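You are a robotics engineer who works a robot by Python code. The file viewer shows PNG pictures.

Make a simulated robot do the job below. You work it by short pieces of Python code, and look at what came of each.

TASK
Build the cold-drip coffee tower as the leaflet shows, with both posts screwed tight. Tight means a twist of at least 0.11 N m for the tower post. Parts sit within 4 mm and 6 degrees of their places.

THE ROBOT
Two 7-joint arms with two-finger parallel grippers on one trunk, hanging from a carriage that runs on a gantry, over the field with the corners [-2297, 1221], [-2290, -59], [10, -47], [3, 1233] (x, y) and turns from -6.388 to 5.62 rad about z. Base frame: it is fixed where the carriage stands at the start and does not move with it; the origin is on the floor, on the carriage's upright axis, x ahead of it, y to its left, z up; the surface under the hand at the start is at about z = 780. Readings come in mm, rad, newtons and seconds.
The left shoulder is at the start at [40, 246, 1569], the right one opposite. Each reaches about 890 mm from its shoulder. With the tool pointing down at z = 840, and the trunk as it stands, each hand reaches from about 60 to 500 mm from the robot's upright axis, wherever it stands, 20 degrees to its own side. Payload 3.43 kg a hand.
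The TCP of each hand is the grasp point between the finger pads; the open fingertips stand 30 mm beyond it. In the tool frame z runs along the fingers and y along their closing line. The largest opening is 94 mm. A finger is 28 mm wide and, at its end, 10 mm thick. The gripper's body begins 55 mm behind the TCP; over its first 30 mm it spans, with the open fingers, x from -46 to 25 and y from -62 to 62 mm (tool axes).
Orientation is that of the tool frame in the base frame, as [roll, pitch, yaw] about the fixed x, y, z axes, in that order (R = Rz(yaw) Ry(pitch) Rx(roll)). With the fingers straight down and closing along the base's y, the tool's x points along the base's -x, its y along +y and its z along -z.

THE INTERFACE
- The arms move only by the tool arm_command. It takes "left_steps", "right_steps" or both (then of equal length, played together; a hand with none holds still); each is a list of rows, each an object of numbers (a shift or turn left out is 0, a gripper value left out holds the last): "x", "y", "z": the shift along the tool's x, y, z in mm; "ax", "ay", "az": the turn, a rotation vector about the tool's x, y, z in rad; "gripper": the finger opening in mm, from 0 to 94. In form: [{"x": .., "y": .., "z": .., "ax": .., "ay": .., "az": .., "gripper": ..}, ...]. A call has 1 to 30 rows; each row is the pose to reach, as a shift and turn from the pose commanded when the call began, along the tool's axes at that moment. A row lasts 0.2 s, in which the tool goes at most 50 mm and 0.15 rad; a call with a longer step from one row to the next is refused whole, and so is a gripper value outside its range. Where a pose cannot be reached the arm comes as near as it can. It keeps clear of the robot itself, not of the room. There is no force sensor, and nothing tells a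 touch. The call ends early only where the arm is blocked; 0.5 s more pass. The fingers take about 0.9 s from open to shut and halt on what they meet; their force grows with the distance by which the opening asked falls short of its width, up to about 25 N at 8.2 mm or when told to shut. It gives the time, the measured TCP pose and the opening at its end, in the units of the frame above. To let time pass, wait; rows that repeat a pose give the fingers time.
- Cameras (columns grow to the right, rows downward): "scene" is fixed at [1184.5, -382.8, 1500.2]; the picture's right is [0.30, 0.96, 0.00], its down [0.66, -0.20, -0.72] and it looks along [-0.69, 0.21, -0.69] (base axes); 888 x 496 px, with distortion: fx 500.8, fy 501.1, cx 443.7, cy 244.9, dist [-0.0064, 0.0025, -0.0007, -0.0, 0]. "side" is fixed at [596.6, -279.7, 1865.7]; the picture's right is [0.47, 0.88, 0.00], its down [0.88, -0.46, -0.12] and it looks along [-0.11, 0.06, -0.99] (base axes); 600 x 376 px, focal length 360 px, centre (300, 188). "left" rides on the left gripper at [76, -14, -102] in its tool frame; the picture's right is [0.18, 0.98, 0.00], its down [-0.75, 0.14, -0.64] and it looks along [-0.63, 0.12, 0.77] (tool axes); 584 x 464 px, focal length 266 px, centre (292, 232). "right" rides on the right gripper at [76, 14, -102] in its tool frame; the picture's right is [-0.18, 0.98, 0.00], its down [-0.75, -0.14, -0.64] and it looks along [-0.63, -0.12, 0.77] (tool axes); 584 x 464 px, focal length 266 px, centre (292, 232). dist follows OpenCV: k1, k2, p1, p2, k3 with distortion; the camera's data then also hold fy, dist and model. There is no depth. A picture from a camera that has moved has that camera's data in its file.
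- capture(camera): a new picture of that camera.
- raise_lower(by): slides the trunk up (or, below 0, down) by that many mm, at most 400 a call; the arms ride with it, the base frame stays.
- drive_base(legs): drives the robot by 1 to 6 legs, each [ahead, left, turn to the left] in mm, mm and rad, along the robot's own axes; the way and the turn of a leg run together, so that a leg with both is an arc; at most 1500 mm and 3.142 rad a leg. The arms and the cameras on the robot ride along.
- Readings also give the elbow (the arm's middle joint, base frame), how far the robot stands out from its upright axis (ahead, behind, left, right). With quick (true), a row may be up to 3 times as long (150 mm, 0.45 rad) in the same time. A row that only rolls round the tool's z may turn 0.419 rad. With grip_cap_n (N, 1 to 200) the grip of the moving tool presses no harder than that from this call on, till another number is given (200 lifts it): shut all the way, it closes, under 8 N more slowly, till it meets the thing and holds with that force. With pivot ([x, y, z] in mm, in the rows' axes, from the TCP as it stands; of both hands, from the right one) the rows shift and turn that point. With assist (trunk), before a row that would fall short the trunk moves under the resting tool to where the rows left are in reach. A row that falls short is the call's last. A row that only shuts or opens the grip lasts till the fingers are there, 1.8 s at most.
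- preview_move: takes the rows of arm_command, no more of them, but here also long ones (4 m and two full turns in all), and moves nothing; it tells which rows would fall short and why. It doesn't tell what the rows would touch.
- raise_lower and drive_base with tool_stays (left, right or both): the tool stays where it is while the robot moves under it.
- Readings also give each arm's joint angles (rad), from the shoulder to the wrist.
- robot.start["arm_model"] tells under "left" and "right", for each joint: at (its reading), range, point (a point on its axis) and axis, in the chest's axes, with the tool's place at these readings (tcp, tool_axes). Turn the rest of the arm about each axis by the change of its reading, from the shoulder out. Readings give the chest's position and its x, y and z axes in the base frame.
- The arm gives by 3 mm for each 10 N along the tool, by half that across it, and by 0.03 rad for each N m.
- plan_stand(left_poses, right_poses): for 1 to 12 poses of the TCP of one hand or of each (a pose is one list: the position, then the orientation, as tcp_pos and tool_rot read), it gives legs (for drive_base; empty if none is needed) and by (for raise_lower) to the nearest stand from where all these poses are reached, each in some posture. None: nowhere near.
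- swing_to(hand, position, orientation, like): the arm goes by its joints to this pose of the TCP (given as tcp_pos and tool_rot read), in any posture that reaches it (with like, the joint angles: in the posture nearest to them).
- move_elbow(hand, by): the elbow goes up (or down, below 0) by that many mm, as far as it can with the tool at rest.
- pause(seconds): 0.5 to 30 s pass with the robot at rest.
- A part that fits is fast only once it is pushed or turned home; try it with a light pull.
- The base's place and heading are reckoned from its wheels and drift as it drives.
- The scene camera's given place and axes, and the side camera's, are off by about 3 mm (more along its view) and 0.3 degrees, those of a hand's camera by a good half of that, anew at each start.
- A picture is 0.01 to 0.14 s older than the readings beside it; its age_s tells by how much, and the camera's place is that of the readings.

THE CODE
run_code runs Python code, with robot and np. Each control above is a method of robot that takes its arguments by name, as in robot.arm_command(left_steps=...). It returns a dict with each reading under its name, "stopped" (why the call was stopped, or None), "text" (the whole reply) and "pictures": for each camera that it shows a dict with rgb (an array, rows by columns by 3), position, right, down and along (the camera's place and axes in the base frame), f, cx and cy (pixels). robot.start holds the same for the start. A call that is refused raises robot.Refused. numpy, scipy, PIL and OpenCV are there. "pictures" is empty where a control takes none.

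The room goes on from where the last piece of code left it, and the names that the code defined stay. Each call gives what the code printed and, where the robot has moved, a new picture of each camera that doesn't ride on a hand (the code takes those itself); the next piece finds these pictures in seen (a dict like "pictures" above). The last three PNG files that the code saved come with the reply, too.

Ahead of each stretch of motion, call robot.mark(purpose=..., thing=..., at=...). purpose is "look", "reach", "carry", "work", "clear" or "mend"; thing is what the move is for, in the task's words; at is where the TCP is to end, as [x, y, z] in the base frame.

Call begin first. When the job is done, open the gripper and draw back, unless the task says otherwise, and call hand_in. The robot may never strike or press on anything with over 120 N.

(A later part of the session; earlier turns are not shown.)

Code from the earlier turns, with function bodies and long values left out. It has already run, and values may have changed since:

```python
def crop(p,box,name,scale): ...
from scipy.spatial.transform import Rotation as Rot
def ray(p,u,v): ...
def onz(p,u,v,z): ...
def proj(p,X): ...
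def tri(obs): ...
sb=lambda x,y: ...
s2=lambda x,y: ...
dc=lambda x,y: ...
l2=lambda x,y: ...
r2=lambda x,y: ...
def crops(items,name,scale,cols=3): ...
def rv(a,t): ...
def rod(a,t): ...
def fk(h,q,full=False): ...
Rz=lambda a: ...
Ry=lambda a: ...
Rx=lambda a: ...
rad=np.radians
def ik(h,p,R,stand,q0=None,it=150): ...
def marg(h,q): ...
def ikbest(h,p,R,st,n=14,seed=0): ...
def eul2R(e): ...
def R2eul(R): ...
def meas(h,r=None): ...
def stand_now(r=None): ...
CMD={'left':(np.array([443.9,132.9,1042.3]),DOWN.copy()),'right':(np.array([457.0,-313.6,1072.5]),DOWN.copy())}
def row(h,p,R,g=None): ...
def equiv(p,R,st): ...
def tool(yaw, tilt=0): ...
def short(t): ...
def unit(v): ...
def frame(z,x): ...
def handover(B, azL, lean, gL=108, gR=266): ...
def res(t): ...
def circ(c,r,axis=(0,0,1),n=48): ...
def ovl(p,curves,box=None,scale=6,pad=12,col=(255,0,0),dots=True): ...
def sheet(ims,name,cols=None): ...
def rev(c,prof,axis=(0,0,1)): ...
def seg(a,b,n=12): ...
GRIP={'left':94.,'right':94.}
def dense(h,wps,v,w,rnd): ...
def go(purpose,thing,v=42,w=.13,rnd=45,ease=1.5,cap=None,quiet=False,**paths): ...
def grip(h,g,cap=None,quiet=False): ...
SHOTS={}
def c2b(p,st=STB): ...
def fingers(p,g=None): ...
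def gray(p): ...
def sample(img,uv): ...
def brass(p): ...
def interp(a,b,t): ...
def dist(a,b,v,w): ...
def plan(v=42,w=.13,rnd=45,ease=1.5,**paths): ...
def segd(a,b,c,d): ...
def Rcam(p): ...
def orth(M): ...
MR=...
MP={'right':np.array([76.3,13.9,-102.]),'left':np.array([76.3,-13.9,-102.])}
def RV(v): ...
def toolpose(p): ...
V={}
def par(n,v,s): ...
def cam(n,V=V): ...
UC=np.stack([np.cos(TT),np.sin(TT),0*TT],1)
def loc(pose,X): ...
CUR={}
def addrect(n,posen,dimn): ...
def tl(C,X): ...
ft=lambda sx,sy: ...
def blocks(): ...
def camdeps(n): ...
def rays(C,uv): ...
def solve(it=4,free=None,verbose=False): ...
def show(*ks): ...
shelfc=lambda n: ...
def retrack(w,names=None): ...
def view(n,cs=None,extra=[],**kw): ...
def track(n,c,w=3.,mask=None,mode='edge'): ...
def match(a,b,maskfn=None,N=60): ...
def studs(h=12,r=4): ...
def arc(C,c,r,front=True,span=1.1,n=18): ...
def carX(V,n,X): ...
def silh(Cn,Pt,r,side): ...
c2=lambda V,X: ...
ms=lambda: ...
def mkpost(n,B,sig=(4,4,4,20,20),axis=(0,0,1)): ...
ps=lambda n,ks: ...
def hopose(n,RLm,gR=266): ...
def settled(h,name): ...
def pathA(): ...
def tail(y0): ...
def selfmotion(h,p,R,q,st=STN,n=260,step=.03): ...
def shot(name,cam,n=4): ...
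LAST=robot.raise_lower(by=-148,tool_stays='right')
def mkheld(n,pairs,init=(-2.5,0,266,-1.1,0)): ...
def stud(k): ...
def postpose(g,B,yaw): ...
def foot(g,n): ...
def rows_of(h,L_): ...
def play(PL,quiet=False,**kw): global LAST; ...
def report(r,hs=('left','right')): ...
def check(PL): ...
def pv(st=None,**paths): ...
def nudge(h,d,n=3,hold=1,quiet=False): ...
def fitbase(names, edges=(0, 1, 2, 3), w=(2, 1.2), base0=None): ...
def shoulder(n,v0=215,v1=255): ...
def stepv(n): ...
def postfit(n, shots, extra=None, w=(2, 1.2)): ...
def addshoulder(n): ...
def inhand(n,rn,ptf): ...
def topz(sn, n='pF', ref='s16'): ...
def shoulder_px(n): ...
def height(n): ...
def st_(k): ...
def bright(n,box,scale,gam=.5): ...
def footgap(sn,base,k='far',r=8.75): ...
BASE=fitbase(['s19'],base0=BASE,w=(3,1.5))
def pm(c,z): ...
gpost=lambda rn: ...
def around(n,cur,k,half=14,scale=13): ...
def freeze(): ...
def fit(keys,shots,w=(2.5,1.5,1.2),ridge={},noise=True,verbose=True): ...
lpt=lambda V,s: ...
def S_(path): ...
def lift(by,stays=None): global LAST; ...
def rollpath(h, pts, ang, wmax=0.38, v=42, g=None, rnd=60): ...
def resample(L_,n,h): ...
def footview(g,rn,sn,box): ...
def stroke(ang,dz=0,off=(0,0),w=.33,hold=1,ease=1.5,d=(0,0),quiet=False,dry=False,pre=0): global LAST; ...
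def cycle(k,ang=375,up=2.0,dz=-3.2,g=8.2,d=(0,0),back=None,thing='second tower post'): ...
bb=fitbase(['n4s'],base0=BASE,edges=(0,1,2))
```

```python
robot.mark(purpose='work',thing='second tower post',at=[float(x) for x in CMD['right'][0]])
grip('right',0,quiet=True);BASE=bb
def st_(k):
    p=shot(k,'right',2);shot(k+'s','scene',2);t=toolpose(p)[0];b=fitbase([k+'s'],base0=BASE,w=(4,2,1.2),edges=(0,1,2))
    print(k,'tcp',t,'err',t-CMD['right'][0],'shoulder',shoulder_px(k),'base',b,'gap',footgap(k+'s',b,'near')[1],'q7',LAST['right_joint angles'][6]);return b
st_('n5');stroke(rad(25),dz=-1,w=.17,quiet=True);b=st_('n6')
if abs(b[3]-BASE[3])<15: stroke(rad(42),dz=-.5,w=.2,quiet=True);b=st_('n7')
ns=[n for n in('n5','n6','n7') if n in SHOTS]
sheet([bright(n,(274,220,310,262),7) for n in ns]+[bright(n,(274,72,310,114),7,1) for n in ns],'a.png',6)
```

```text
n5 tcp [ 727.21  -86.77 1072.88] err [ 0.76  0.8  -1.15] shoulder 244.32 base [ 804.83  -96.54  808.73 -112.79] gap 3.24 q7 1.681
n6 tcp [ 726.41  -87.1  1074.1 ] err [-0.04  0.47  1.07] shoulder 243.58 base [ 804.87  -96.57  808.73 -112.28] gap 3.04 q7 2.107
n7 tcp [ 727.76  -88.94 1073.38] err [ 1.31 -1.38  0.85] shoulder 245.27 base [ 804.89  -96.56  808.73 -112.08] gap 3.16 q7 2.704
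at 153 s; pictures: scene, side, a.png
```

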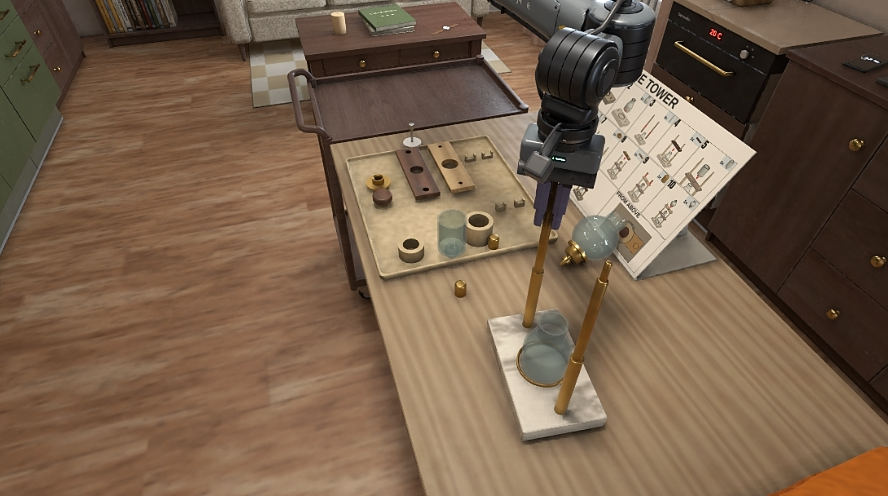

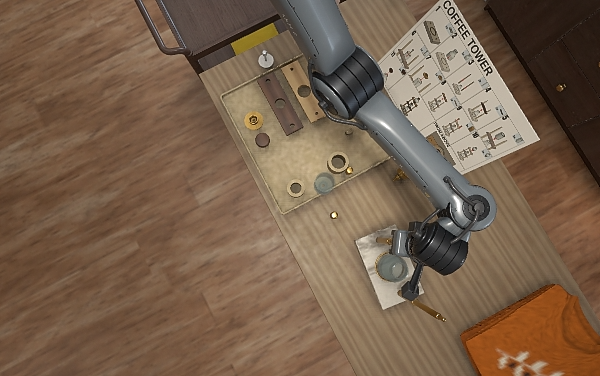

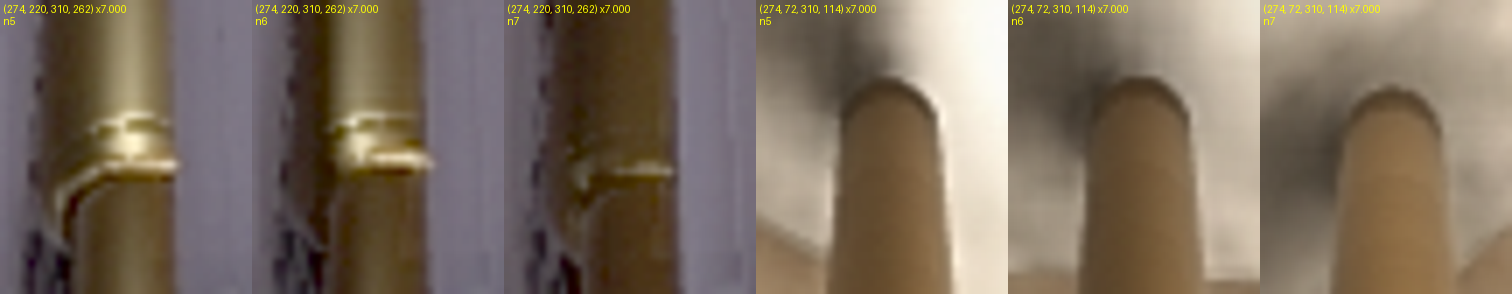

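```python
for n in('r17','r18','r19','r20','r22','r23','f3a','f3b','f4a','f4b','f5a','f5b','f6','f7','f8','r24','r31','r32','n2a','n2b','n3a','n3b','n4a','n4b','n5','n6','n7'):
    p=SHOTS[n];t,R=p['tcp'];R2=orth(Rcam(p))@MR['right'].T;t2=p['position']-R2@MP['right'];c=p['cmd']
    print(n,'read',t-c[0],(Rot.from_matrix(R@c[1].T).as_rotvec()*1000).round(1),'cam',t2-c[0],(Rot.from_matrix(R2@c[1].T).as_rotvec()*1000).round(1))
```

```text
r17 read [-0.33  0.28  2.7 ] [-2.1  1.3 -3.9] cam [-0.42 -0.52  3.61] [-2.6  3.  -5.6]
r18 read [-0.64 -0.2   0.6 ] [-2.6  1.1 -2.8] cam [ 0.44 -1.51  1.82] [-2.   1.5 -2.2]
r19 read [ 0.24 -0.09  1.3 ] [ 0.5 -0.7 -3.3] cam [ 0.19 -0.32  1.62] [ 0.1  0.1 -3.3]
r20 read [-0.26  2.21 -0.9 ] [ 0.5 -0.7 -3.3] cam [ 0.69  0.75 -0.14] [ 0.4 -1.1 -5.3]
r22 read [-0.11  2.51 -1.  ] [ 0.7  2.4 -0.8] cam [ 0.36  1.41 -0.89] [ 0.6  2.4 -0.2]
r23 read [-0.51  1.21  1.2 ] [ -0.2   6.6 -10.6] cam [1.12 1.42 0.58] [ 2.3  5.5 -9.4]
f3a read [-0.31  0.71 -0.4 ] [-1.  -1.5 -1.2] cam [ 0.94  1.25 -1.47] [-0.  -1.1 -1.6]
f3b read [-1.01  2.61 -0.5 ] [ 2.1  2.  -6.7] cam [-0.46  1.68  1.83] [ 1.8  3.5 -7.1]
f4a read [-0.61  1.21 -0.2 ] [ 0.6  3.4 -2.2] cam [ 0.32  0.4  -0.31] [-1.9  4.1 -2.1]
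f4b read [-1.01  0.81 -0.6 ] [-0.8 -1.4 -6.7] cam [-0.86  1.75 -0.93] [ 1.8 -0.1 -8.1]
f5a read [-0.11  0.81 -2.5 ] [ 0.3  7.6 -2.1] cam [ 1.63  1.53 -1.37] [-1.6  7.2  0. ]
f5b read [-1.11 -1.59  0.1 ] [-3.6  2.  -9.5] cam [-0.14 -0.96  0.64] [-2.6  1.3 -9.9]
f6 read [-1.01 -1.49 -0.  ] [ -3.6   2.  -11.5] cam [-0.13 -0.98  0.68] [ -3.    1.5 -10.9]
f7 read [-0.91  0.71  3.3 ] [ 2.2 -1.3 -2.4] cam [0.3  0.47 2.18] [-0.3 -0.  -0.9]
f8 read [0.79 2.01 2.6 ] [-1.  -1.6 -4.1] cam [1.15 2.78 2.98] [-1.1 -0.4 -3.3]
r24 read [-1.11  1.51 -1.8 ] [ 0.  -0.4 -5.1] cam [ 0.19  0.75 -0.94] [ 1.1 -0.7 -6.4]
r31 read [0.05 0.07 1.07] [-0.9  3.3 -1.6] cam [0.54 0.13 0.76] [-0.6  4.2 -2.1]
r32 read [-0.15 -0.43  2.17] [-0.6  0.1 -1.8] cam [0.63 0.73 2.57] [ 0.8 -0.3 -3.9]
n2a read [0.15 0.47 0.77] [-3.5  2.2 -1.6] cam [-0.11  0.11 -0.85] [-2.4  4.3 -2.9]
n2b read [-1.15  0.37 -0.43] [-0.7  1.7  1.9] cam [-0.23  0.07  1.33] [ 0.5  2.5 -0.1]
n3a read [-0.65  0.67 -1.93] [-2.6  0.1 -4.6] cam [ 0.37 -1.83 -2.07] [-1.7  1.2 -6.6]
n3b read [-0.95 -0.63  0.07] [-1.5  2.3 -8.1] cam [ 1.11 -0.29  0.33] [-0.5  1.6 -8.2]
n4a read [ 0.35  1.67 -1.93] [-3.9  1.8 -1.5] cam [ 2.59  0.49 -0.77] [-2.9  2.1 -1.4]
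n4b read [ 0.55  0.97 -0.73] [-1.4  1.5 -3.1] cam [ 1.38  0.76 -1.61] [-0.1  1.6 -5.2]
n5 read [ 0.35  0.97 -0.73] [-1.   0.6 -5.1] cam [ 1.15  0.71 -1.57] [-0.2  0.7 -6.2]
n6 read [0.15 0.47 0.17] [0.3 1.  4.3] cam [-0.24  0.53  1.97] [1.4 1.2 4.2]
n7 read [ 0.85 -1.73  0.17] [-2.5 -0.7 -0.7] cam [ 1.75 -0.98  1.56] [-2.  -0.1 -1. ]
at 153 s; pictures: none, as the robot has not moved
```

```python
robot.mark(purpose='clear',thing='second tower post',at=[float(x) for x in CMD['right'][0]])
grip('right',40);settled('right','r33');shot('s25','scene',6);shot('d25','side',6)
BASE=fitbase(['s25'],base0=BASE,w=(3,1.5),edges=(0,1,2));V['base']=BASE.copy();cN=stud('near');cF=stud('far');print(BASE,cN,cF,footgap('s25',BASE,'near'),footgap('s25',BASE,'far'))
sheet([around('r24',pm(np.array([884.74,-105.27,808.73]),0),2),around('r33',pm(cN,0),2),around('s25',pm(cF,0),1),around('s25',pm(cN,0),1),around('r33',pm(cN,0),1)],'a.png')
print(np.degrees(np.arctan2(-CMD['right'][1][1,0],-CMD['right'][1][0,0])))
```

```text
right tcp [ 725.2  -86.1 1071.3] err [-1.25  1.47 -1.23] rot [-2. -1. -2.] grip 39.5 q [ 0.53  0.25  0.52  0.98  1.35 -1.5   2.71] chest 1568.6 t 154.2
r33 tcp [ 725.84  -86.44 1071.72] err [-0.62  1.12 -0.81] rot [-2.87 -0.1  -2.11]
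[ 804.86  -96.58  808.73 -112.84] [725.37 -87.57 808.73] [ 884.36 -105.59  808.73] (array([3.2, 4. , 4.2, 3.4, 3. ]), np.float64(3.56)) (array([2.6, 2.8, 3.2, 2.6, 2.2]), np.float64(2.68))
144.0
at 154 s; pictures: scene, side, a.png
```

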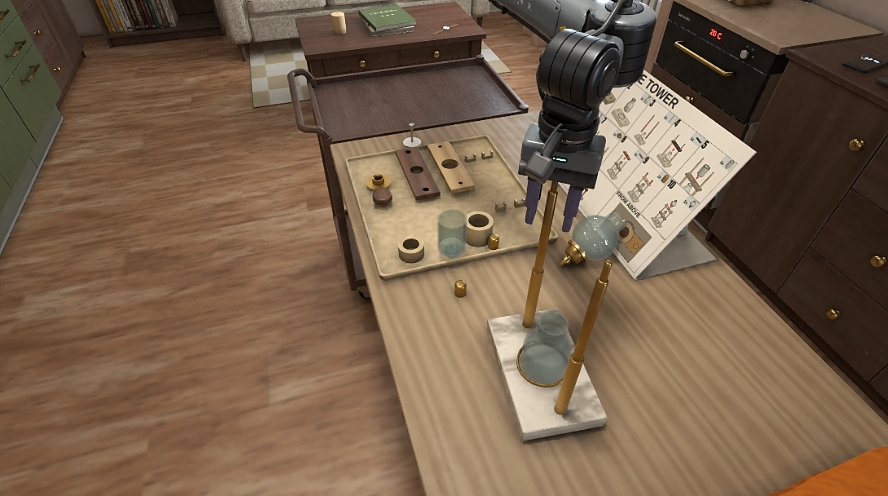

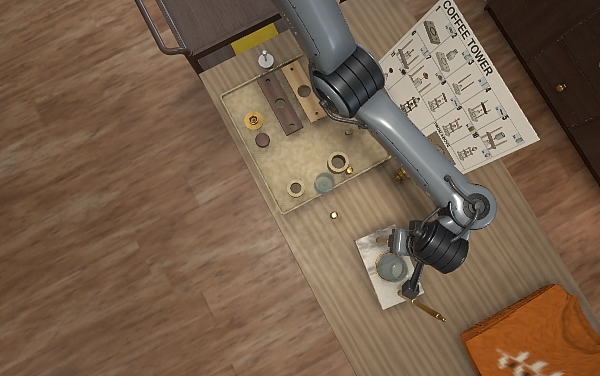

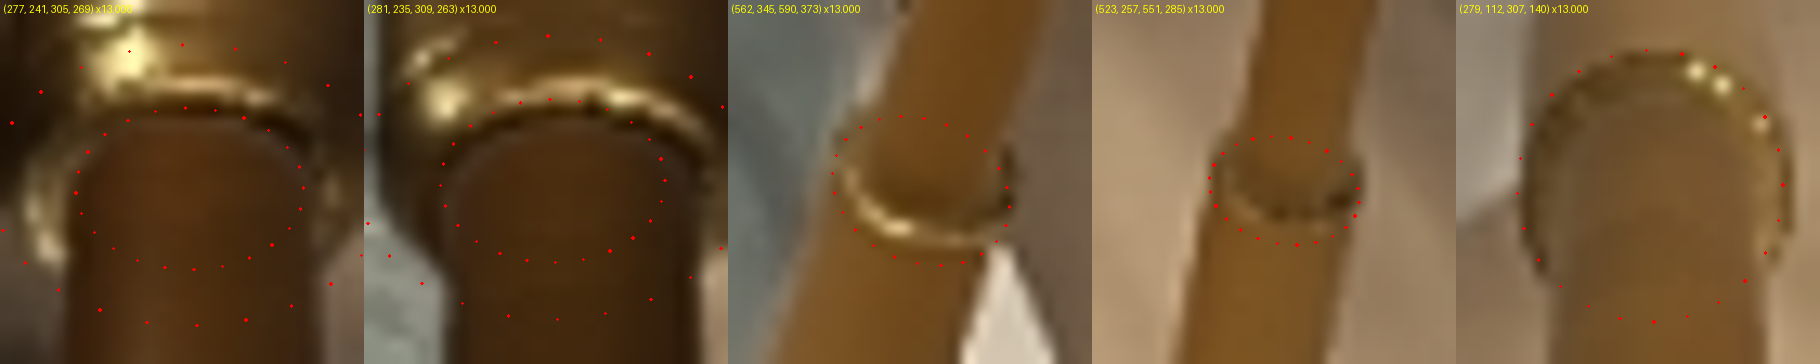

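```python
def tooloverlay(sn,rn,scale=5):
    C=cam(sn);t,R=cam(rn)['tcp'];cs=[]
    for x in(-46,25,76,100):cs.append(seg([x,0 if x<50 else 14,0],[x,0 if x<50 else 14,-160],33))
    for z in(-55,-85,-102,-135):cs.append(seg([-60,0,z],[110,14,z],35))
    return ovl(C,[c@R.T+t for c in cs],scale=scale,pad=8)
sheet([tooloverlay('s7','r11'),tooloverlay('s14','r18',4.5)],'a.png')
par('dark',V['dark'],[2,2,1,10]);par('darkd',[99,26,15.9,7],[3,3,.5,.5]);par('light',V['light'],[2,2,1,10]);par('lightd',[99,26,20.6,4.4],[3,3,.5,.5])
fit(['dark','darkd','light','lightd'],{'l1':['darkc','dark2','lightc','light2','darke1','lighte1','lighte0','lighte2','darke0'],'l8':['darkc','dark2','lightc','light2','darke1','darke0','lighte1','lighte0','lighte2'],'l9':['dark2','lightc','light2','lighte1','lighte0','darke1'],
  'l2':['lightc','light2'],'side0':shelfc('dark')+shelfc('light')+['darke%d'%k for k in(0,1,2)]+['lighte%d'%k for k in(0,1,2)],'scene0':shelfc('dark')+shelfc('light')})
def shelfbox(n,th=12):return [loc(V[n],np.array([[a*V[n+'d'][0],b*V[n+'d'][1],z] for z in np.linspace(0,-th,4)])) for a in(-1,1) for b in(-1,1)]
sheet([view('l1',['darke0','darke1','darke2','dark2','lighte0','lighte1','lighte2'],extra=shelfbox('dark'),box=(40,110,270,220),scale=4),view('scene0',['darke0','darke1','darke2','lighte1','lighte2'],extra=shelfbox('dark')+shelfbox('light'),box=(405,172,480,210),scale=11)],'b.png')
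```

```text
{'side0:darke0': (18, 0.59)}
dark [ 224.91 -150.68  805.55    5.24] +- [0.15 0.13 0.19 1.32]
darkd [97.75 28.76 15.95  6.89] +- [0.11 0.1  0.06 0.06]
light [224.47 -67.73 805.57   5.71] +- [0.15 0.12 0.18 0.88]
lightd [97.95 28.89 20.54  4.4 ] +- [0.12 0.05 0.04 0.05]
at 154 s; pictures: b.png
```

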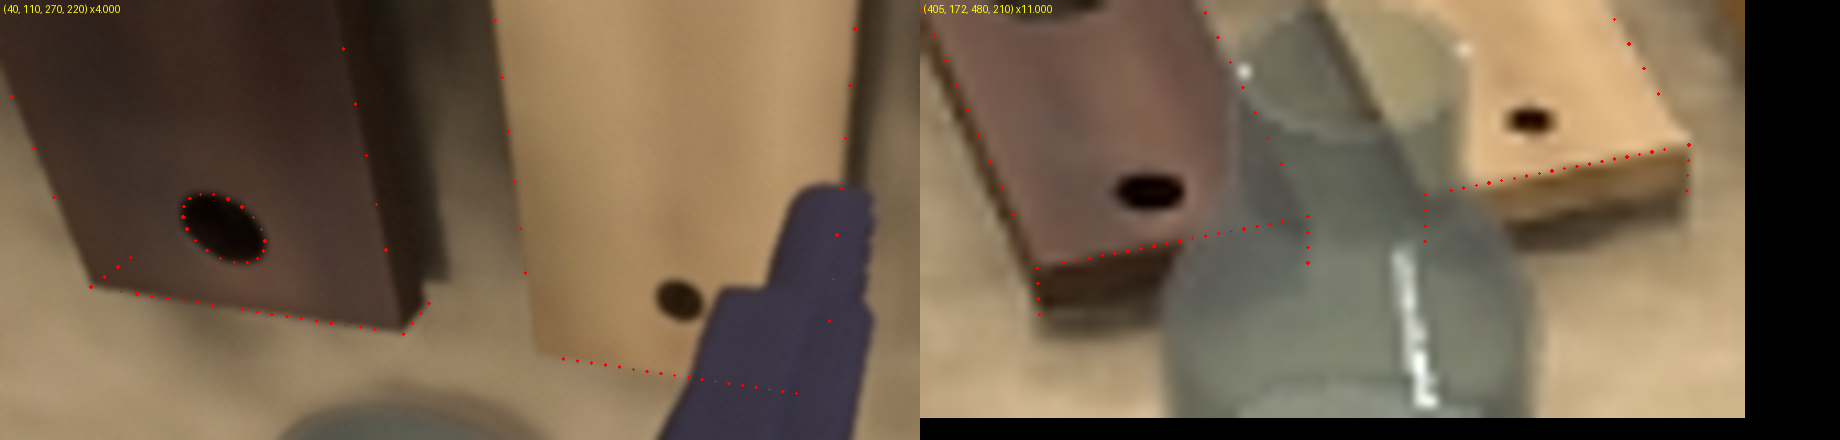

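```python
sheet([tooloverlay('s7','r11',4),tooloverlay('s14','r18',3.6)],'a.png')
```

```text
at 154 s; pictures: a.png
```

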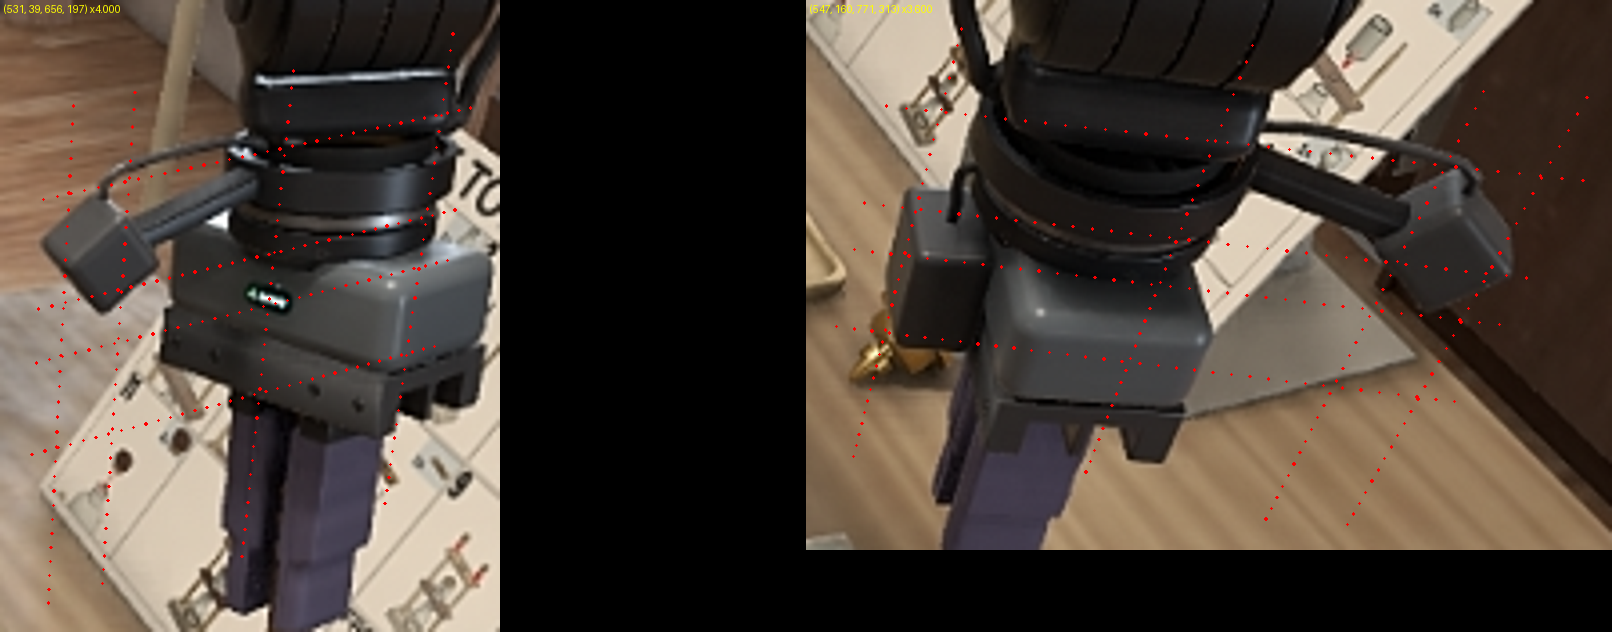

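```python
def T2(obs):return tri([(cam(n),u,v) for n,u,v in obs])
sbx=lambda x,y:('scene0',330+x/5,110+y/5);dcx=lambda x,y:('side0',220+x/4,10+y/4)
print('filter top',T2([sbx(408,71),dcx(179,168)]),'disc',T2([sbx(411,159),dcx(184,202)]))
pr,Rr=CMD['right'];PHI=37
def darkpose(end=-1,phi=PHI,sT=-16):
    yaw=np.degrees(V['dark'][3]/1000)+(0 if end<0 else 180);p=loc(V['dark'],[end*(80-sT),0,0])[0];p[2]=788.3+30*np.cos(rad(phi))+14*np.sin(rad(phi));return p,tool(yaw,phi)
out=[(pr+[0,0,25],Rr),(pr+[0,0,25]-Rr[:,0]*85,Rr)]
pd,Rd=darkpose(-1);print(pd)
for mids in ([((560,-40,1040),tool(-140)),((440,-70,990),tool(-70,10)),((280,-120,950),tool(-15,25))],[((600,-60,1030),tool(-130)),((480,-100,990),tool(-50,10)),((300,-150,930),tool(0,30))],[((580,0,1040),tool(-130)),((430,0,990),tool(-50,5)),((250,-50,930),tool(0,25))]):
    print('near end',short(pv(None,right=out+mids+[(pd+[0,0,70],Rd),(pd,Rd)])))
pd2,Rd2=darkpose(1)
print('far end',short(pv(None,right=out+[((520,-80,1020),tool(-200,10)),(pd2+[0,0,90],Rd2),(pd2,Rd2)])))
```

```text
filter top (array([  72.65, -122.09,  837.99]), [array([ 0.1, -0. ]), array([-0.1,  0. ])]) disc (array([  73.57, -123.19,  786.72]), [array([-0.1,  0. ]), array([ 0.1, -0. ])])
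[ 128.91 -151.19  820.68]
near end right hand would fall short: row 2 (row 2: joint 5, 7 at its end (1 is at the shoulder); short by 12.0 mm and 0.0 rad; another posture of the arm reaches the last pose)
near end right hand would fall short: row 2 (row 2: joint 5, 7 at its end (1 is at the shoulder); short by 12.0 mm and 0.0 rad; another posture of the arm reaches the last pose)
near end right hand would fall short: row 2 (row 2: joint 5, 7 at its end (1 is at the shoulder); short by 12.0 mm and 0.0 rad; another posture of the arm reaches the last pose)
far end right hand would fall short: row 2 (row 2: joint 5, 7 at its end (1 is at the shoulder); short by 12.0 mm and 0.0 rad; another posture of the arm reaches the last pose)
at 154 s; pictures: scene, side
```

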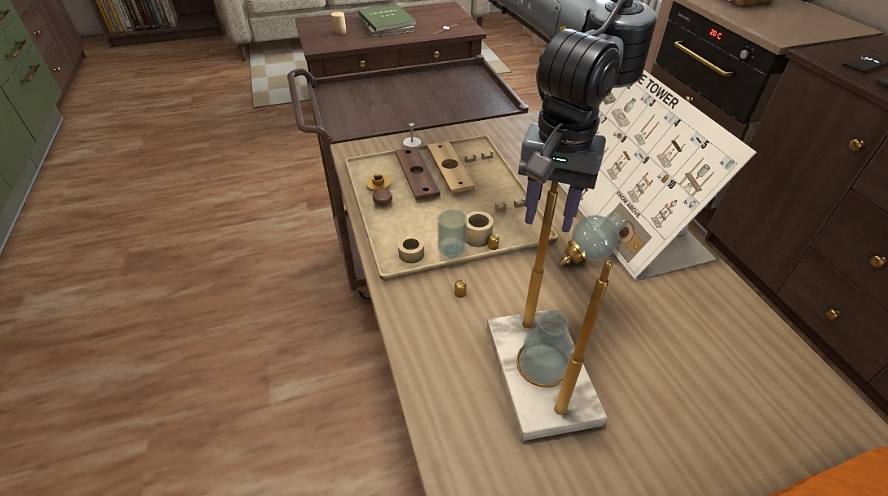

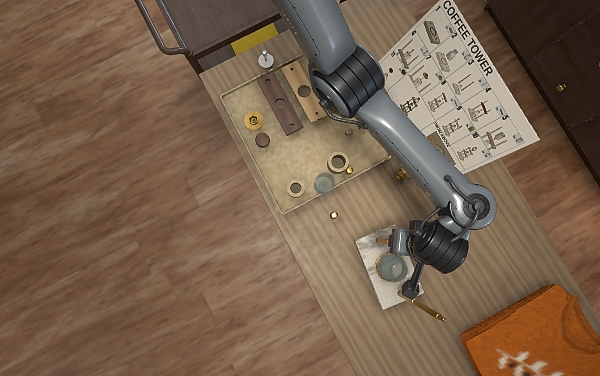

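```python
path=[(pr+[0,0,24],tool(-184)),(pr+[-85,6,24],tool(-178)),((540,-70,1040),tool(-120)),((420,-100,990),tool(-60,10),66),((270,-135,945),tool(-12,28)),(pd+[0,0,62],Rd)]
PL=plan(right=path,rnd=25,w=.142,v=45);print(check(PL))
print([(tuple(p.round().astype(int).tolist()),round(float(np.degrees(np.arctan2(-R[1,0],-R[0,0]))))) for p,R,g in PL['right'][:12]])
print(res(pv(None,right=[x[:2] for x in PL['right'][1::2]]+[(pd,Rd),(pd+[0,0,100],Rd),((400,-130,1050),tool(-3,PHI)),((600,-90,1160),tool(-6.5,PHI)),((709.5,-86,1160),tool(-6.5,PHI)),((709.5,-86,970),tool(-6.5,PHI))])))
```

```text
(31, 'every row is in reach')
[((726, -88, 1075), 147), ((726, -88, 1081), 155), ((726, -88, 1087), 163), ((722, -87, 1092), 171), ((697, -86, 1097), 178), ((653, -82, 1096), -178), ((628, -80, 1089), -170), ((613, -78, 1081), -162), ((599, -77, 1073), -154), ((585, -75, 1065), -146), ((571, -74, 1057), -138), ((557, -72, 1049), -130)]
ok
at 154 s; pictures: scene, side
```

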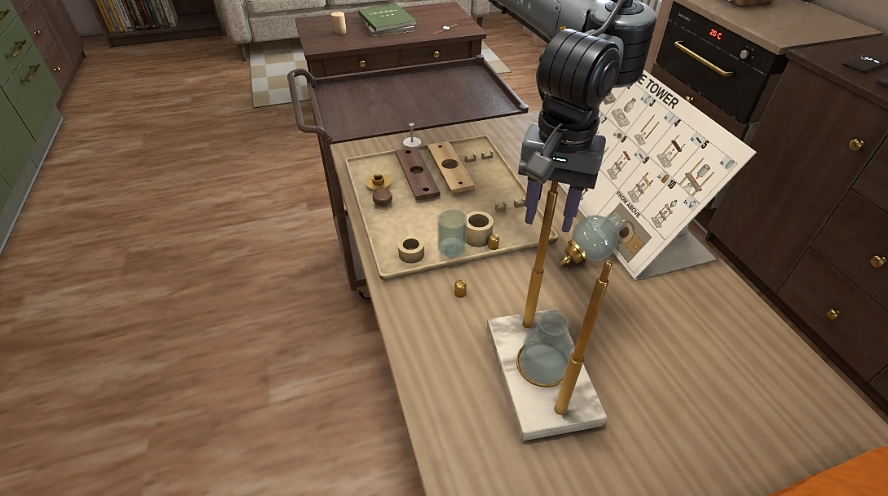

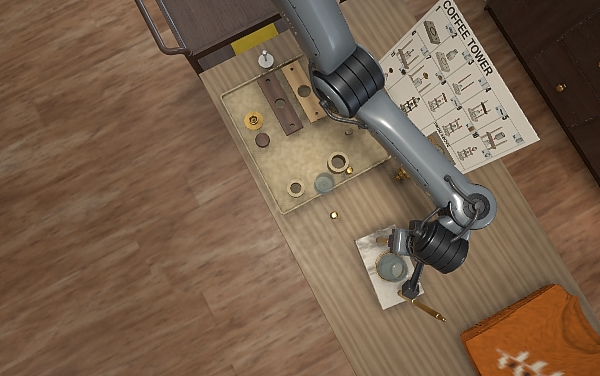

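```python
PL=plan(right=path,rnd=25,w=.147,v=47,ease=1.2);print(check(PL))
robot.mark(purpose='reach',thing='dark shelf',at=[float(x) for x in pd]);play(PL)
settled('right','r34');shot('s26','scene');shot('d26','side')
im0=view('r34',shelfc('dark')+['darke0','darke2','darke1','darke3'],box=(120,0,460,290),scale=2.6)
im0.save('a.png')
```

```text
(30, 'every row is in reach')
right tcp [ 128.7 -148.6  882.9] err [-0.21  2.59  0.22] rot [-4. -1.  2.] grip 65.8 q [-0.65  0.08 -0.98  1.19  1.3  -0.37  1.  ] chest 1568.5 t 160.7
r34 tcp [ 128.45 -148.78  883.44] err [-0.46  2.41  0.75] rot [-4.32 -2.15  2.07]
at 161 s; pictures: scene, side, a.png
```

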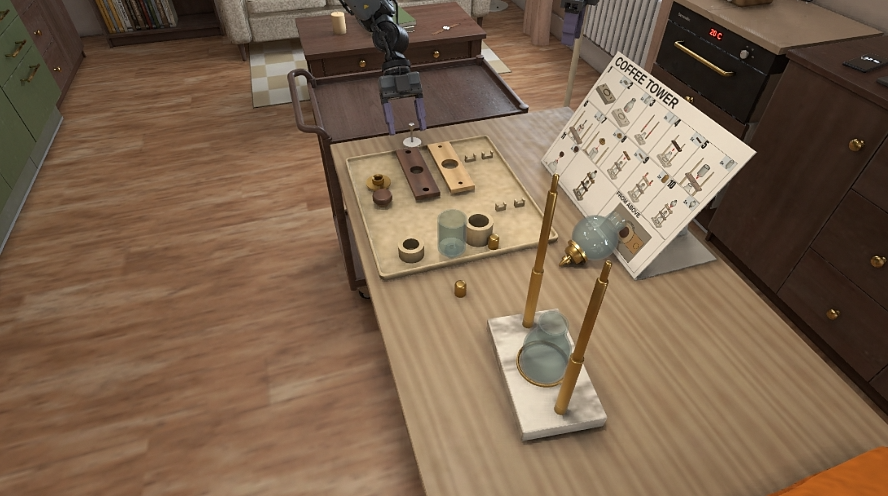

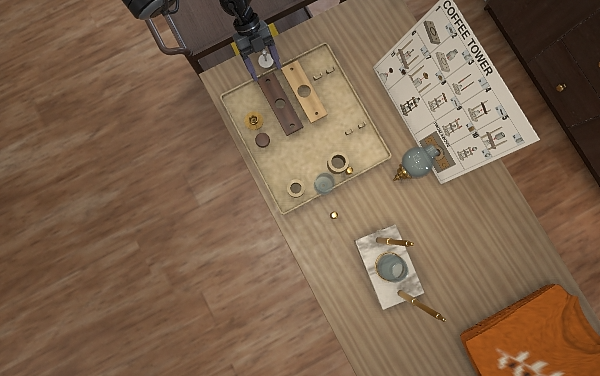

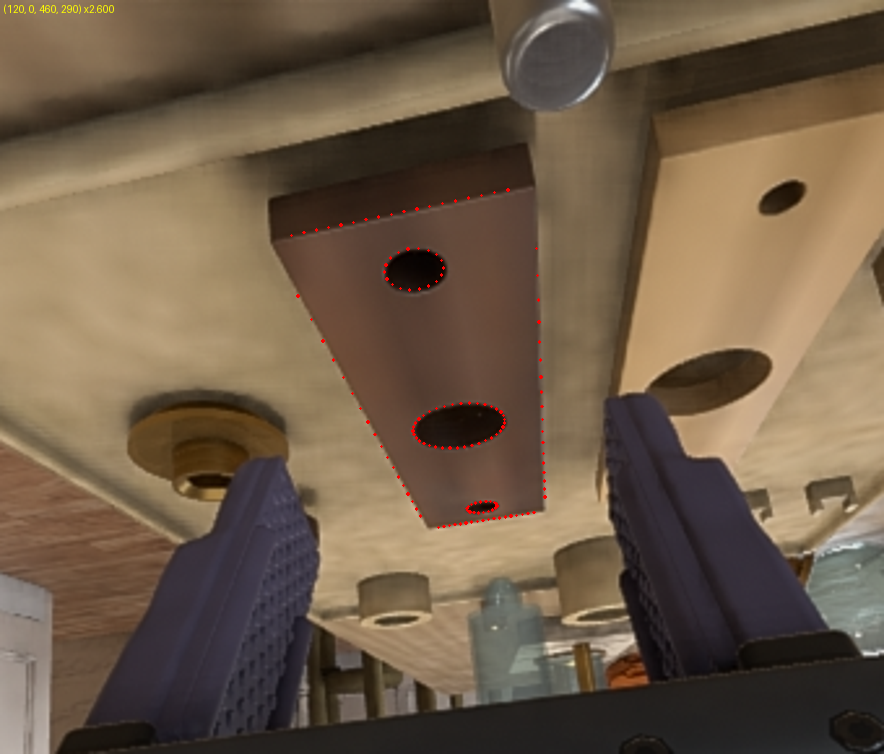

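```python
FT,e=T2([sbx(408,71),dcx(179,168),('r34',557/2.6+120,62/2.6)]);print('filter knob',FT,e)
par('darkd',V['darkd'],[.3,.3,.3,.4]);par('dark',V['dark'],[.5,.5,.4,2]);par('lightd',V['lightd'],[.3,.3,.3,.4]);par('light',V['light'],[.5,.5,.4,2])
fit(['dark','darkd','light','lightd'],{'r34':shelfc('dark')+['darke0','darke2','darke1','darke3','light1','lighte3']},w=(1.5,1.))
pd,Rd=darkpose(-1);t,R=cam('r34')['tcp'];e=t-CMD['right'][0];E=Rot.from_matrix(R@CMD['right'][1].T).as_rotvec();print(pd,e,E*1000)
print('knob in tool frame at the grasp',Rd.T@(FT+[6,0,0]-pd),Rd.T@(FT+[-6,0,0]-pd))
go('reach','dark shelf',v=20,right=[(pd-e*[.5,.7,.5],RV(-.5*E)@Rd)])
settled('right','r35');view('r35',shelfc('dark')+['darke0','darke2','darke1','darke3'],box=(120,0,460,290),scale=2.2).save('a.png')
```

```text
filter knob [  73.67 -122.6   839.02] [array([-0. , -0.1]), array([-0.1,  0.2]), array([ 1.7, -1. ])]
{}
dark [ 225.25 -150.58  805.52    3.71] +- [0.35 0.28 0.29 1.16]
darkd [97.94 28.56 15.84  7.13] +- [0.14 0.09 0.15 0.09]
light [224.54 -67.77 805.67   6.09] +- [0.39 0.32 0.32 1.84]
lightd [98.13 28.89 20.54  4.7 ] +- [0.14 0.3  0.3  0.08]
[ 129.25 -150.94  820.68] [-0.72  2.37  0.68] [-4.18 -2.49  2.25]
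knob in tool frame at the grasp [ 28.48  28.52 -44.42] [ 38.06  28.57 -51.64]
right tcp [ 129.3 -148.7  819.7] err [-0.31  3.9  -0.64] rot [-1.  5. -6.] grip 65.8 q [-0.56 -0.07 -0.83  0.82  1.13 -0.21  1.17] chest 1568.7 t 162.0
r35 tcp [ 129.33 -149.17  820.21] err [-0.28  3.43 -0.13] rot [-1.07  4.7  -5.62]
at 162 s; pictures: scene, side, a.png
```

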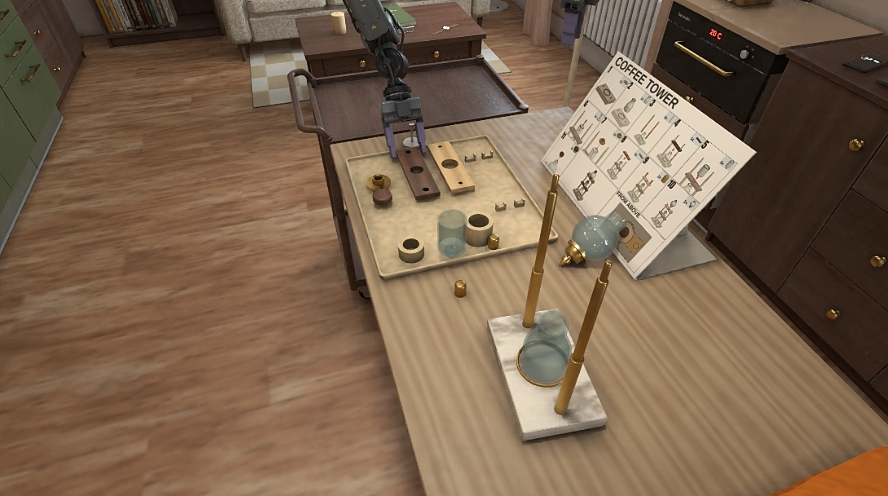

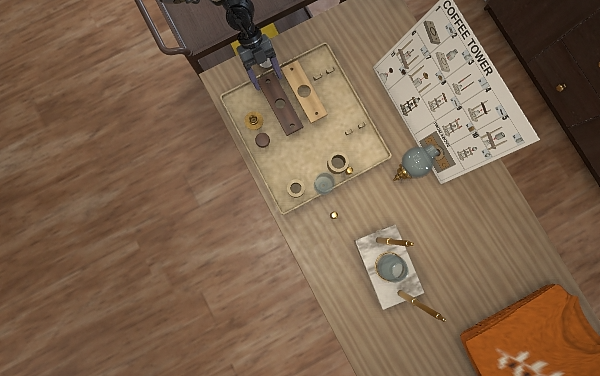

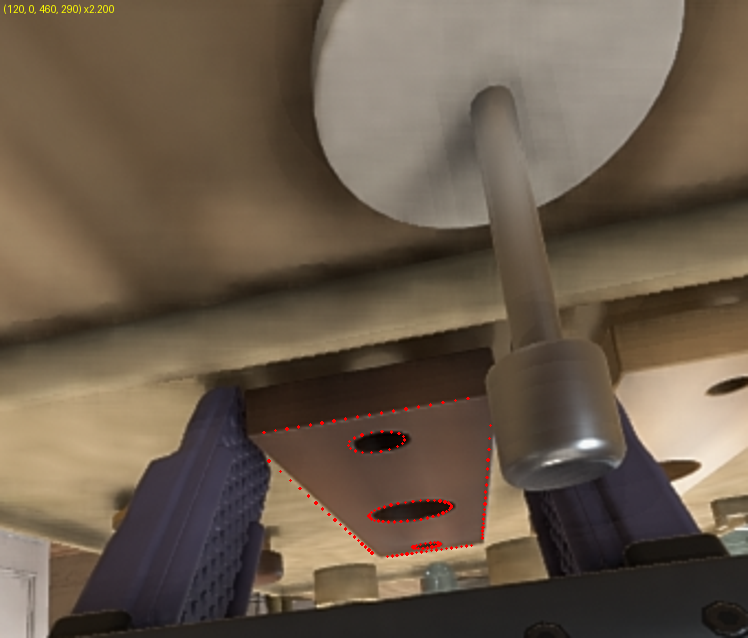

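```python
robot.mark(purpose='reach',thing='dark shelf',at=[float(x) for x in CMD['right'][0]])
grip('right',0);settled('right','r36');shot('s27','scene');shot('d27','side')
par('dark',V['dark']+[0,1.8,0,0],[1,2,.3,15]);par('darkd',V['darkd'],.01)
fit('dark',{'r36':shelfc('dark')+['darke0','darke3'],'d27':['darkc','dark2','darke1','darke2'],'s27':['darkc','dark2']},w=(3,1.5,1.))
t,R=cam('r36')['tcp'];Rs=Rz(V['dark'][3]/1000);DARKIN=(R.T@(V['dark'][:3]-t),R.T@Rs);print(DARKIN[0],Rot.from_matrix(DARKIN[1]@tool(0,PHI)).as_rotvec()*1000)
view('r36',shelfc('dark')+['darke0','darke2','darke1','darke3'],box=(190,140,400,280),scale=4).save('a.png')
```

```text
right tcp [ 128.5 -151.9  820.3] err [-1.11  0.7  -0.04] rot [-1.  5. -4.] grip 57.8 q [-0.56 -0.07 -0.83  0.82  1.13 -0.21  1.17] chest 1568.7 t 163.1
r36 tcp [ 128.59 -151.77  820.31] err [-1.03  0.83 -0.04] rot [-1.24  4.75 -4.75]
{}
dark [ 224.35 -150.56  805.46    4.89] +- [0.23 0.2  0.21 1.64]
[-68.14   1.03  68.76] [-3.39 -6.37 -6.15]
at 163 s; pictures: scene, side, a.png
```

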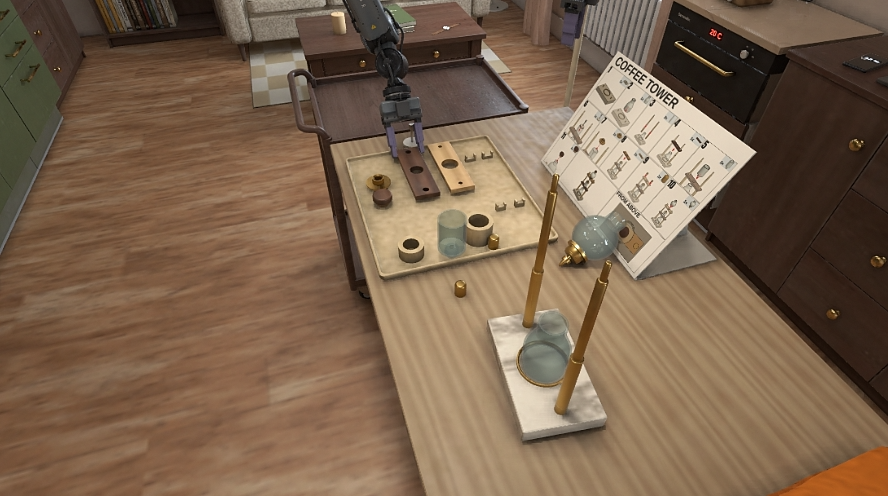

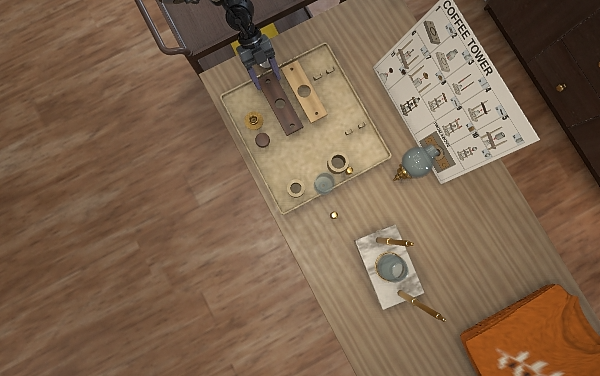

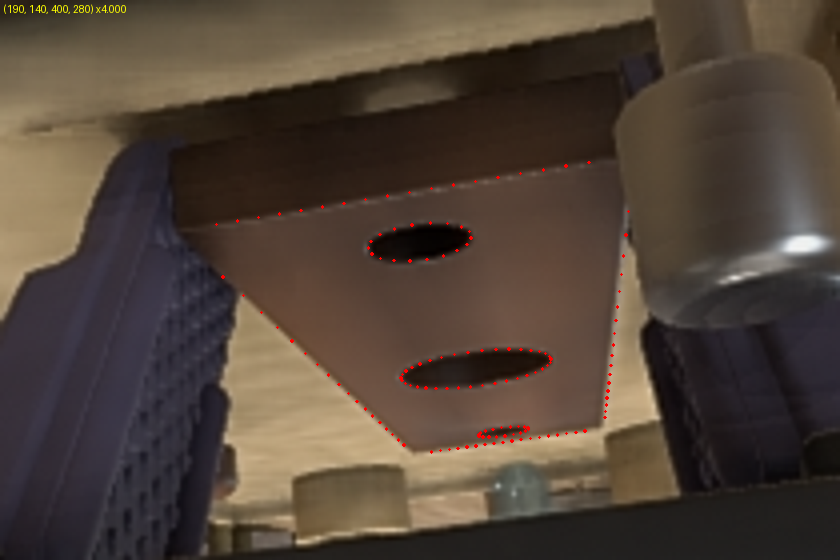

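```python
def place(IN,pos,Robj):
    R=Robj@IN[1].T;return np.array(pos,float)-R@IN[0],R
BC=V['base'][:3].copy();RB=Rz(V['base'][3]/1000)
pT,RT=place(DARKIN,np.r_[BC[:2],1120+12+11],RB);pr,Rr=CMD['right'];print(pT)
path=[(pr+[0,0,85],Rr),((290,-135,1025),tool(-2,PHI)),((480,-90,1178),tool(-5,PHI)),(pT+[-25,3,16],RT),(pT,RT)]
PL=plan(right=path,rnd=60,v=40);print(check(PL))
print([tuple(np.round(p+R@(DARKIN[0]+DARKIN[1]@[98,0,-12])).astype(int).tolist()) for p,R,g in PL['right'][::2]])
robot.mark(purpose='carry',thing='dark shelf',at=[float(x) for x in pT]);play(PL)
settled('right','r37');shot('s28','scene');shot('d28','side')
```

```text
[ 709.72  -86.18 1157.52]
(21, 'every row is in reach')
[(323, -150, 808), (338, -149, 881), (394, -146, 933), (455, -142, 979), (515, -134, 1025), (574, -123, 1073), (633, -113, 1120), (702, -106, 1149), (778, -105, 1150), (855, -105, 1147), (902, -108, 1131)]
right tcp [ 708.9  -83.2 1156. ] err [-0.82  2.98 -1.52] rot [1. 8. 1.] grip 57.8 q [ 0.19 -0.07  0.55  1.78  0.99 -1.1  -0.67] chest 1568.5 t 167.8
r37 tcp [ 709.79  -82.96 1156.08] err [ 0.07  3.22 -1.44] rot [0.53 8.28 0.96]
at 168 s; pictures: scene, side
```

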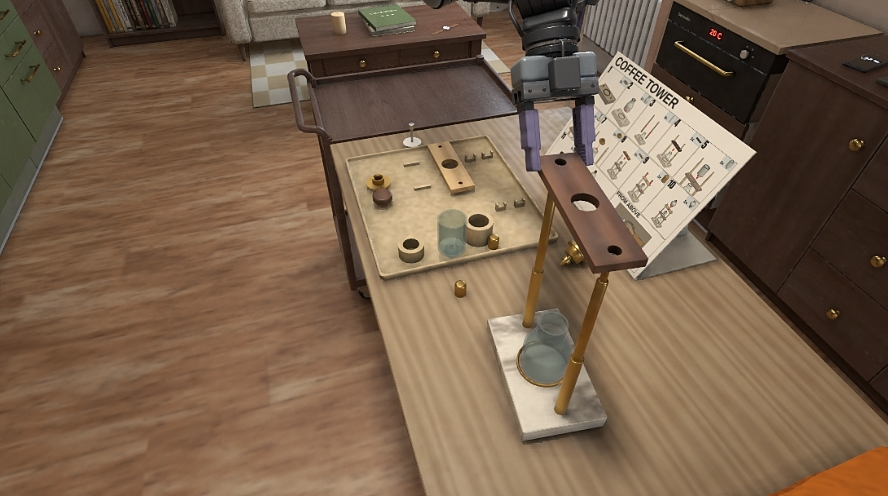

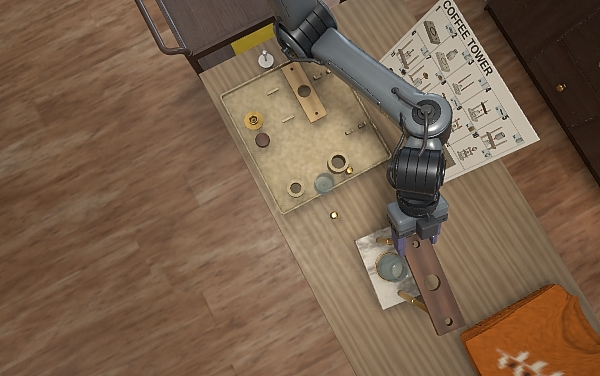

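```python
par('postd',[135,285,311.5,8.75,6.25,4.0],[.01,.01,2,.01,.1,.2])
pN,ptN=mkpost('pN',cN,sig=(.6,.6,.05,3,3));pF,ptF=mkpost('pF',cF,sig=(.6,.6,.05,3,3))
def mkshelf(n,pos,R,dn,sig=(2,2,2,10,15,10)):
    par(n,np.r_[pos,Rot.from_matrix(R).as_rotvec()*1000],sig);L_=lambda V,X:np.atleast_2d(X)@RV(V[n][3:]/1000).T+V[n][:3]
    for k,(a,b) in enumerate([((-1,-1),(1,-1)),((1,-1),(1,1)),((1,1),(-1,1)),((-1,1),(-1,-1))]):
        E_=np.c_[seg(a,b,22)[2:-2],np.zeros(18)]
        if k in(0,2):E_=E_[E_[:,0]>-.55]
        CUR[f'{n}e{k}']=(lambda V,C,E_=E_:L_(V,E_*np.r_[V[dn][:2],0]),[n])
    CUR[n+'c']=(lambda V,C:L_(V,UC*V[dn][2]),[n])
    for k,s in(('1',-1),('2',1)):CUR[n+k]=(lambda V,C,s=s:L_(V,UC[::2]*V[dn][3]+[s*80,0,0]),[n])
    return L_
def held(IN,rn):t,R=cam(rn)['tcp'];return t+R@IN[0],R@IN[1]
SHL=mkshelf('sh',*held(DARKIN,'r37'),'darkd')
PO={'s26':ps('pN',['a2','b','c'])+ps('pF',['b','c'])+['pNtop','pFtop'],'d26':ps('pN','bc')+ps('pF','bc')+['pNtop','pFtop'],'r37':ps('pN','b')}
fit(['pN','pF','postd'],PO,w=(2,1.2))
fit('sh',{'r37':shelfc('sh')+['she0','she2','she3'],'s28':shelfc('sh')+['she0','she2'],'d28':shelfc('sh')+['she0','she1','she2']},w=(2.5,1.5,1.))
def misfit(L_,z=None):
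    o=[]
    for s,pt_,n in((-1,ptN,'pN'),(1,ptF,'pF')):
        h=L_(V,[s*80,0,-6])[0];o.append(np.r_[(pt_(V,[min(h[2]-V[n][2],311)])[0]-h)[:2],h[2]-6])
    return np.array(o)
print('post - hole, hole bottom z\n',misfit(SHL));print('by hand pose',held(DARKIN,'r37')[0],Rot.from_matrix(held(DARKIN,'r37')[1]).as_rotvec()*1000)
sheet([view('r37',shelfc('sh')+['she0','she2','she3']+ps('pN','bc')+ps('pF','b'),box=(200,40,390,260),scale=3.6),view('s26',[],extra=pN()[2:]+pF()[2:],scale=790)],'a.png')
```

```text
{}
pN [725.37 -87.57 808.74  -1.05   0.36] +- [0.35 0.24 0.05 1.3  0.94]
pF [ 884.2  -105.67  808.72    0.21   -0.73] +- [0.36 0.33 0.05 1.32 1.25]
postd [135.   285.   311.59   8.75   6.37   4.13] +- [0.01 0.01 0.19 0.01 0.04 0.06]
{}
sh [ 805.05  -94.57 1140.82   -2.06    7.22 -113.86] +- [0.11 0.1  0.13 3.1  1.05 1.08]
post - hole, hole bottom z
 [[  -0.48   -1.97 1129.38]
 [  -0.22   -2.23 1128.25]]
by hand pose [ 805.33  -94.54 1140.69] [   0.19    8.26 -112.37]
at 168 s; pictures: a.png
```

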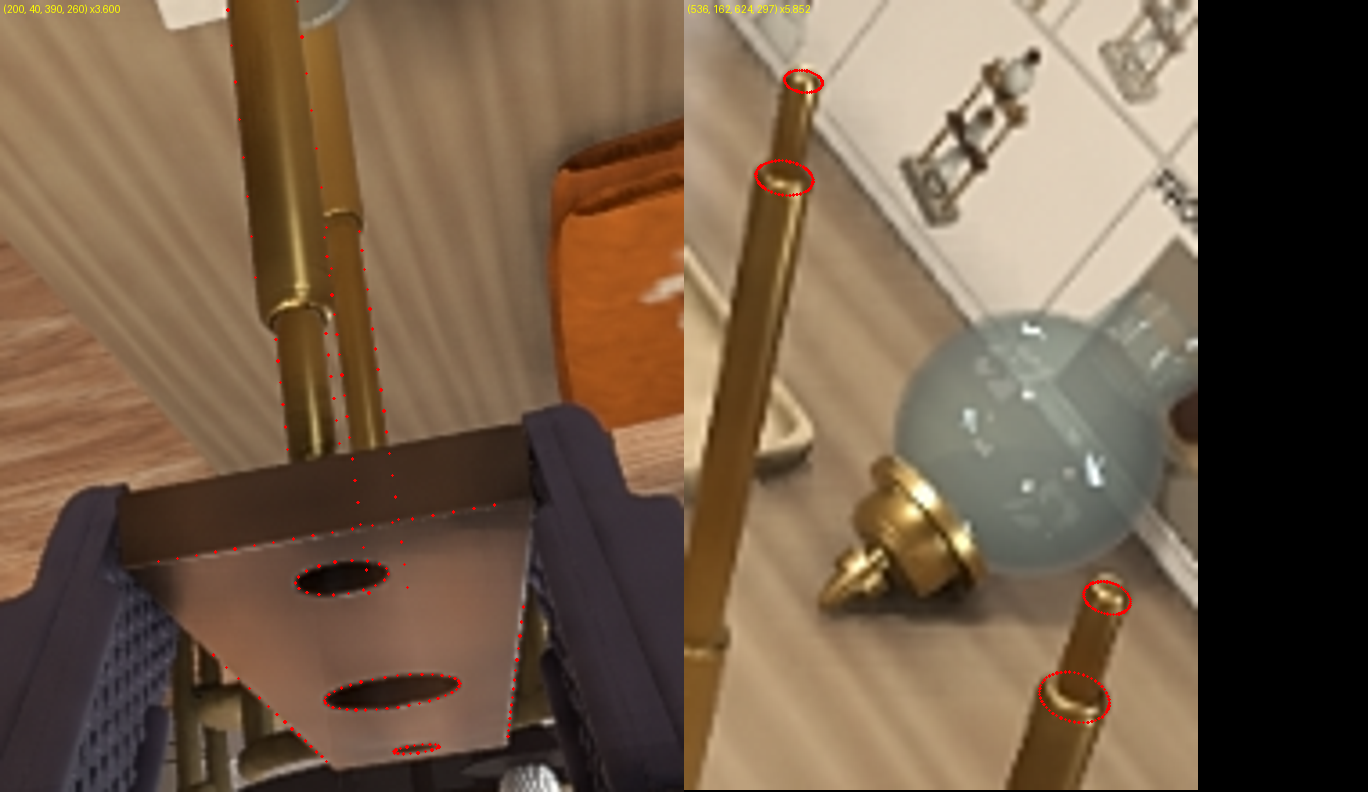

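```python
def glide(h,ds,quiet=False):
    p0,R0_=CMD[h];return play({h:[(p0+np.array(d,float),R0_,GRIP[h]) for d in ds]},quiet)
robot.mark(purpose='carry',thing='dark shelf',at=[float(x) for x in CMD['right'][0]+[0,-2,-30]])
glide('right',[(-.35,-2.1,-3),(-.35,-2.1,-10),(-.35,-2.1,-19),(-.35,-2.1,-27),(-.35,-2.1,-30),(-.35,-2.1,-30)])
def shelfcheck(k,IN,dn,save=True,cs=None):
    global SHL
    settled('right','r'+k);shot('s'+k,'scene');shot('d'+k,'side');SHL=mkshelf('sh',*held(IN,'r'+k),dn)
    cs=cs or ['shc']
    fit('sh',{'r'+k:cs+['she0','she2','she3'],'s'+k:cs+['she0','she2'],'d'+k:cs+['she0','she1','she2']},w=(2.5,1.5,1.))
    print('post - hole, hole bottom z\n',misfit(SHL));print('by hand pose',held(IN,'r'+k)[0],Rot.from_matrix(held(IN,'r'+k)[1]).as_rotvec()*1000)
    if save:sheet([view('r'+k,shelfc('sh')+['she0','she2','she3']+ps('pN','bc'),box=(200,100,390,280),scale=4),view('s'+k,shelfc('sh')+['she0','she2'],scale=720)],'a.png')
shelfcheck('38',DARKIN,'darkd')
```

```text
right tcp [ 708.9  -86.7 1126.8] err [-0.47  1.58 -0.72] rot [-5. -1. -1.] grip 57.8 q [ 0.18 -0.13  0.62  1.75  0.82 -1.02 -0.57] chest 1568.5 t 169.1
r38 tcp [ 709.58  -86.84 1126.92] err [ 0.21  1.44 -0.6 ] rot [-4.33 -0.43 -0.49]
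{}
sh [ 804.35  -98.28 1112.92   -5.85   -2.1  -115.31] +- [0.16 0.13 0.2  3.37 1.56 1.7 ]
post - hole, hole bottom z
 [[   0.17    1.65 1100.72]
 [   0.44    1.63 1101.11]]
by hand pose [ 805.08  -98.33 1112.62] [  -4.12   -0.75 -113.76]
at 169 s; pictures: scene, side, a.png
```

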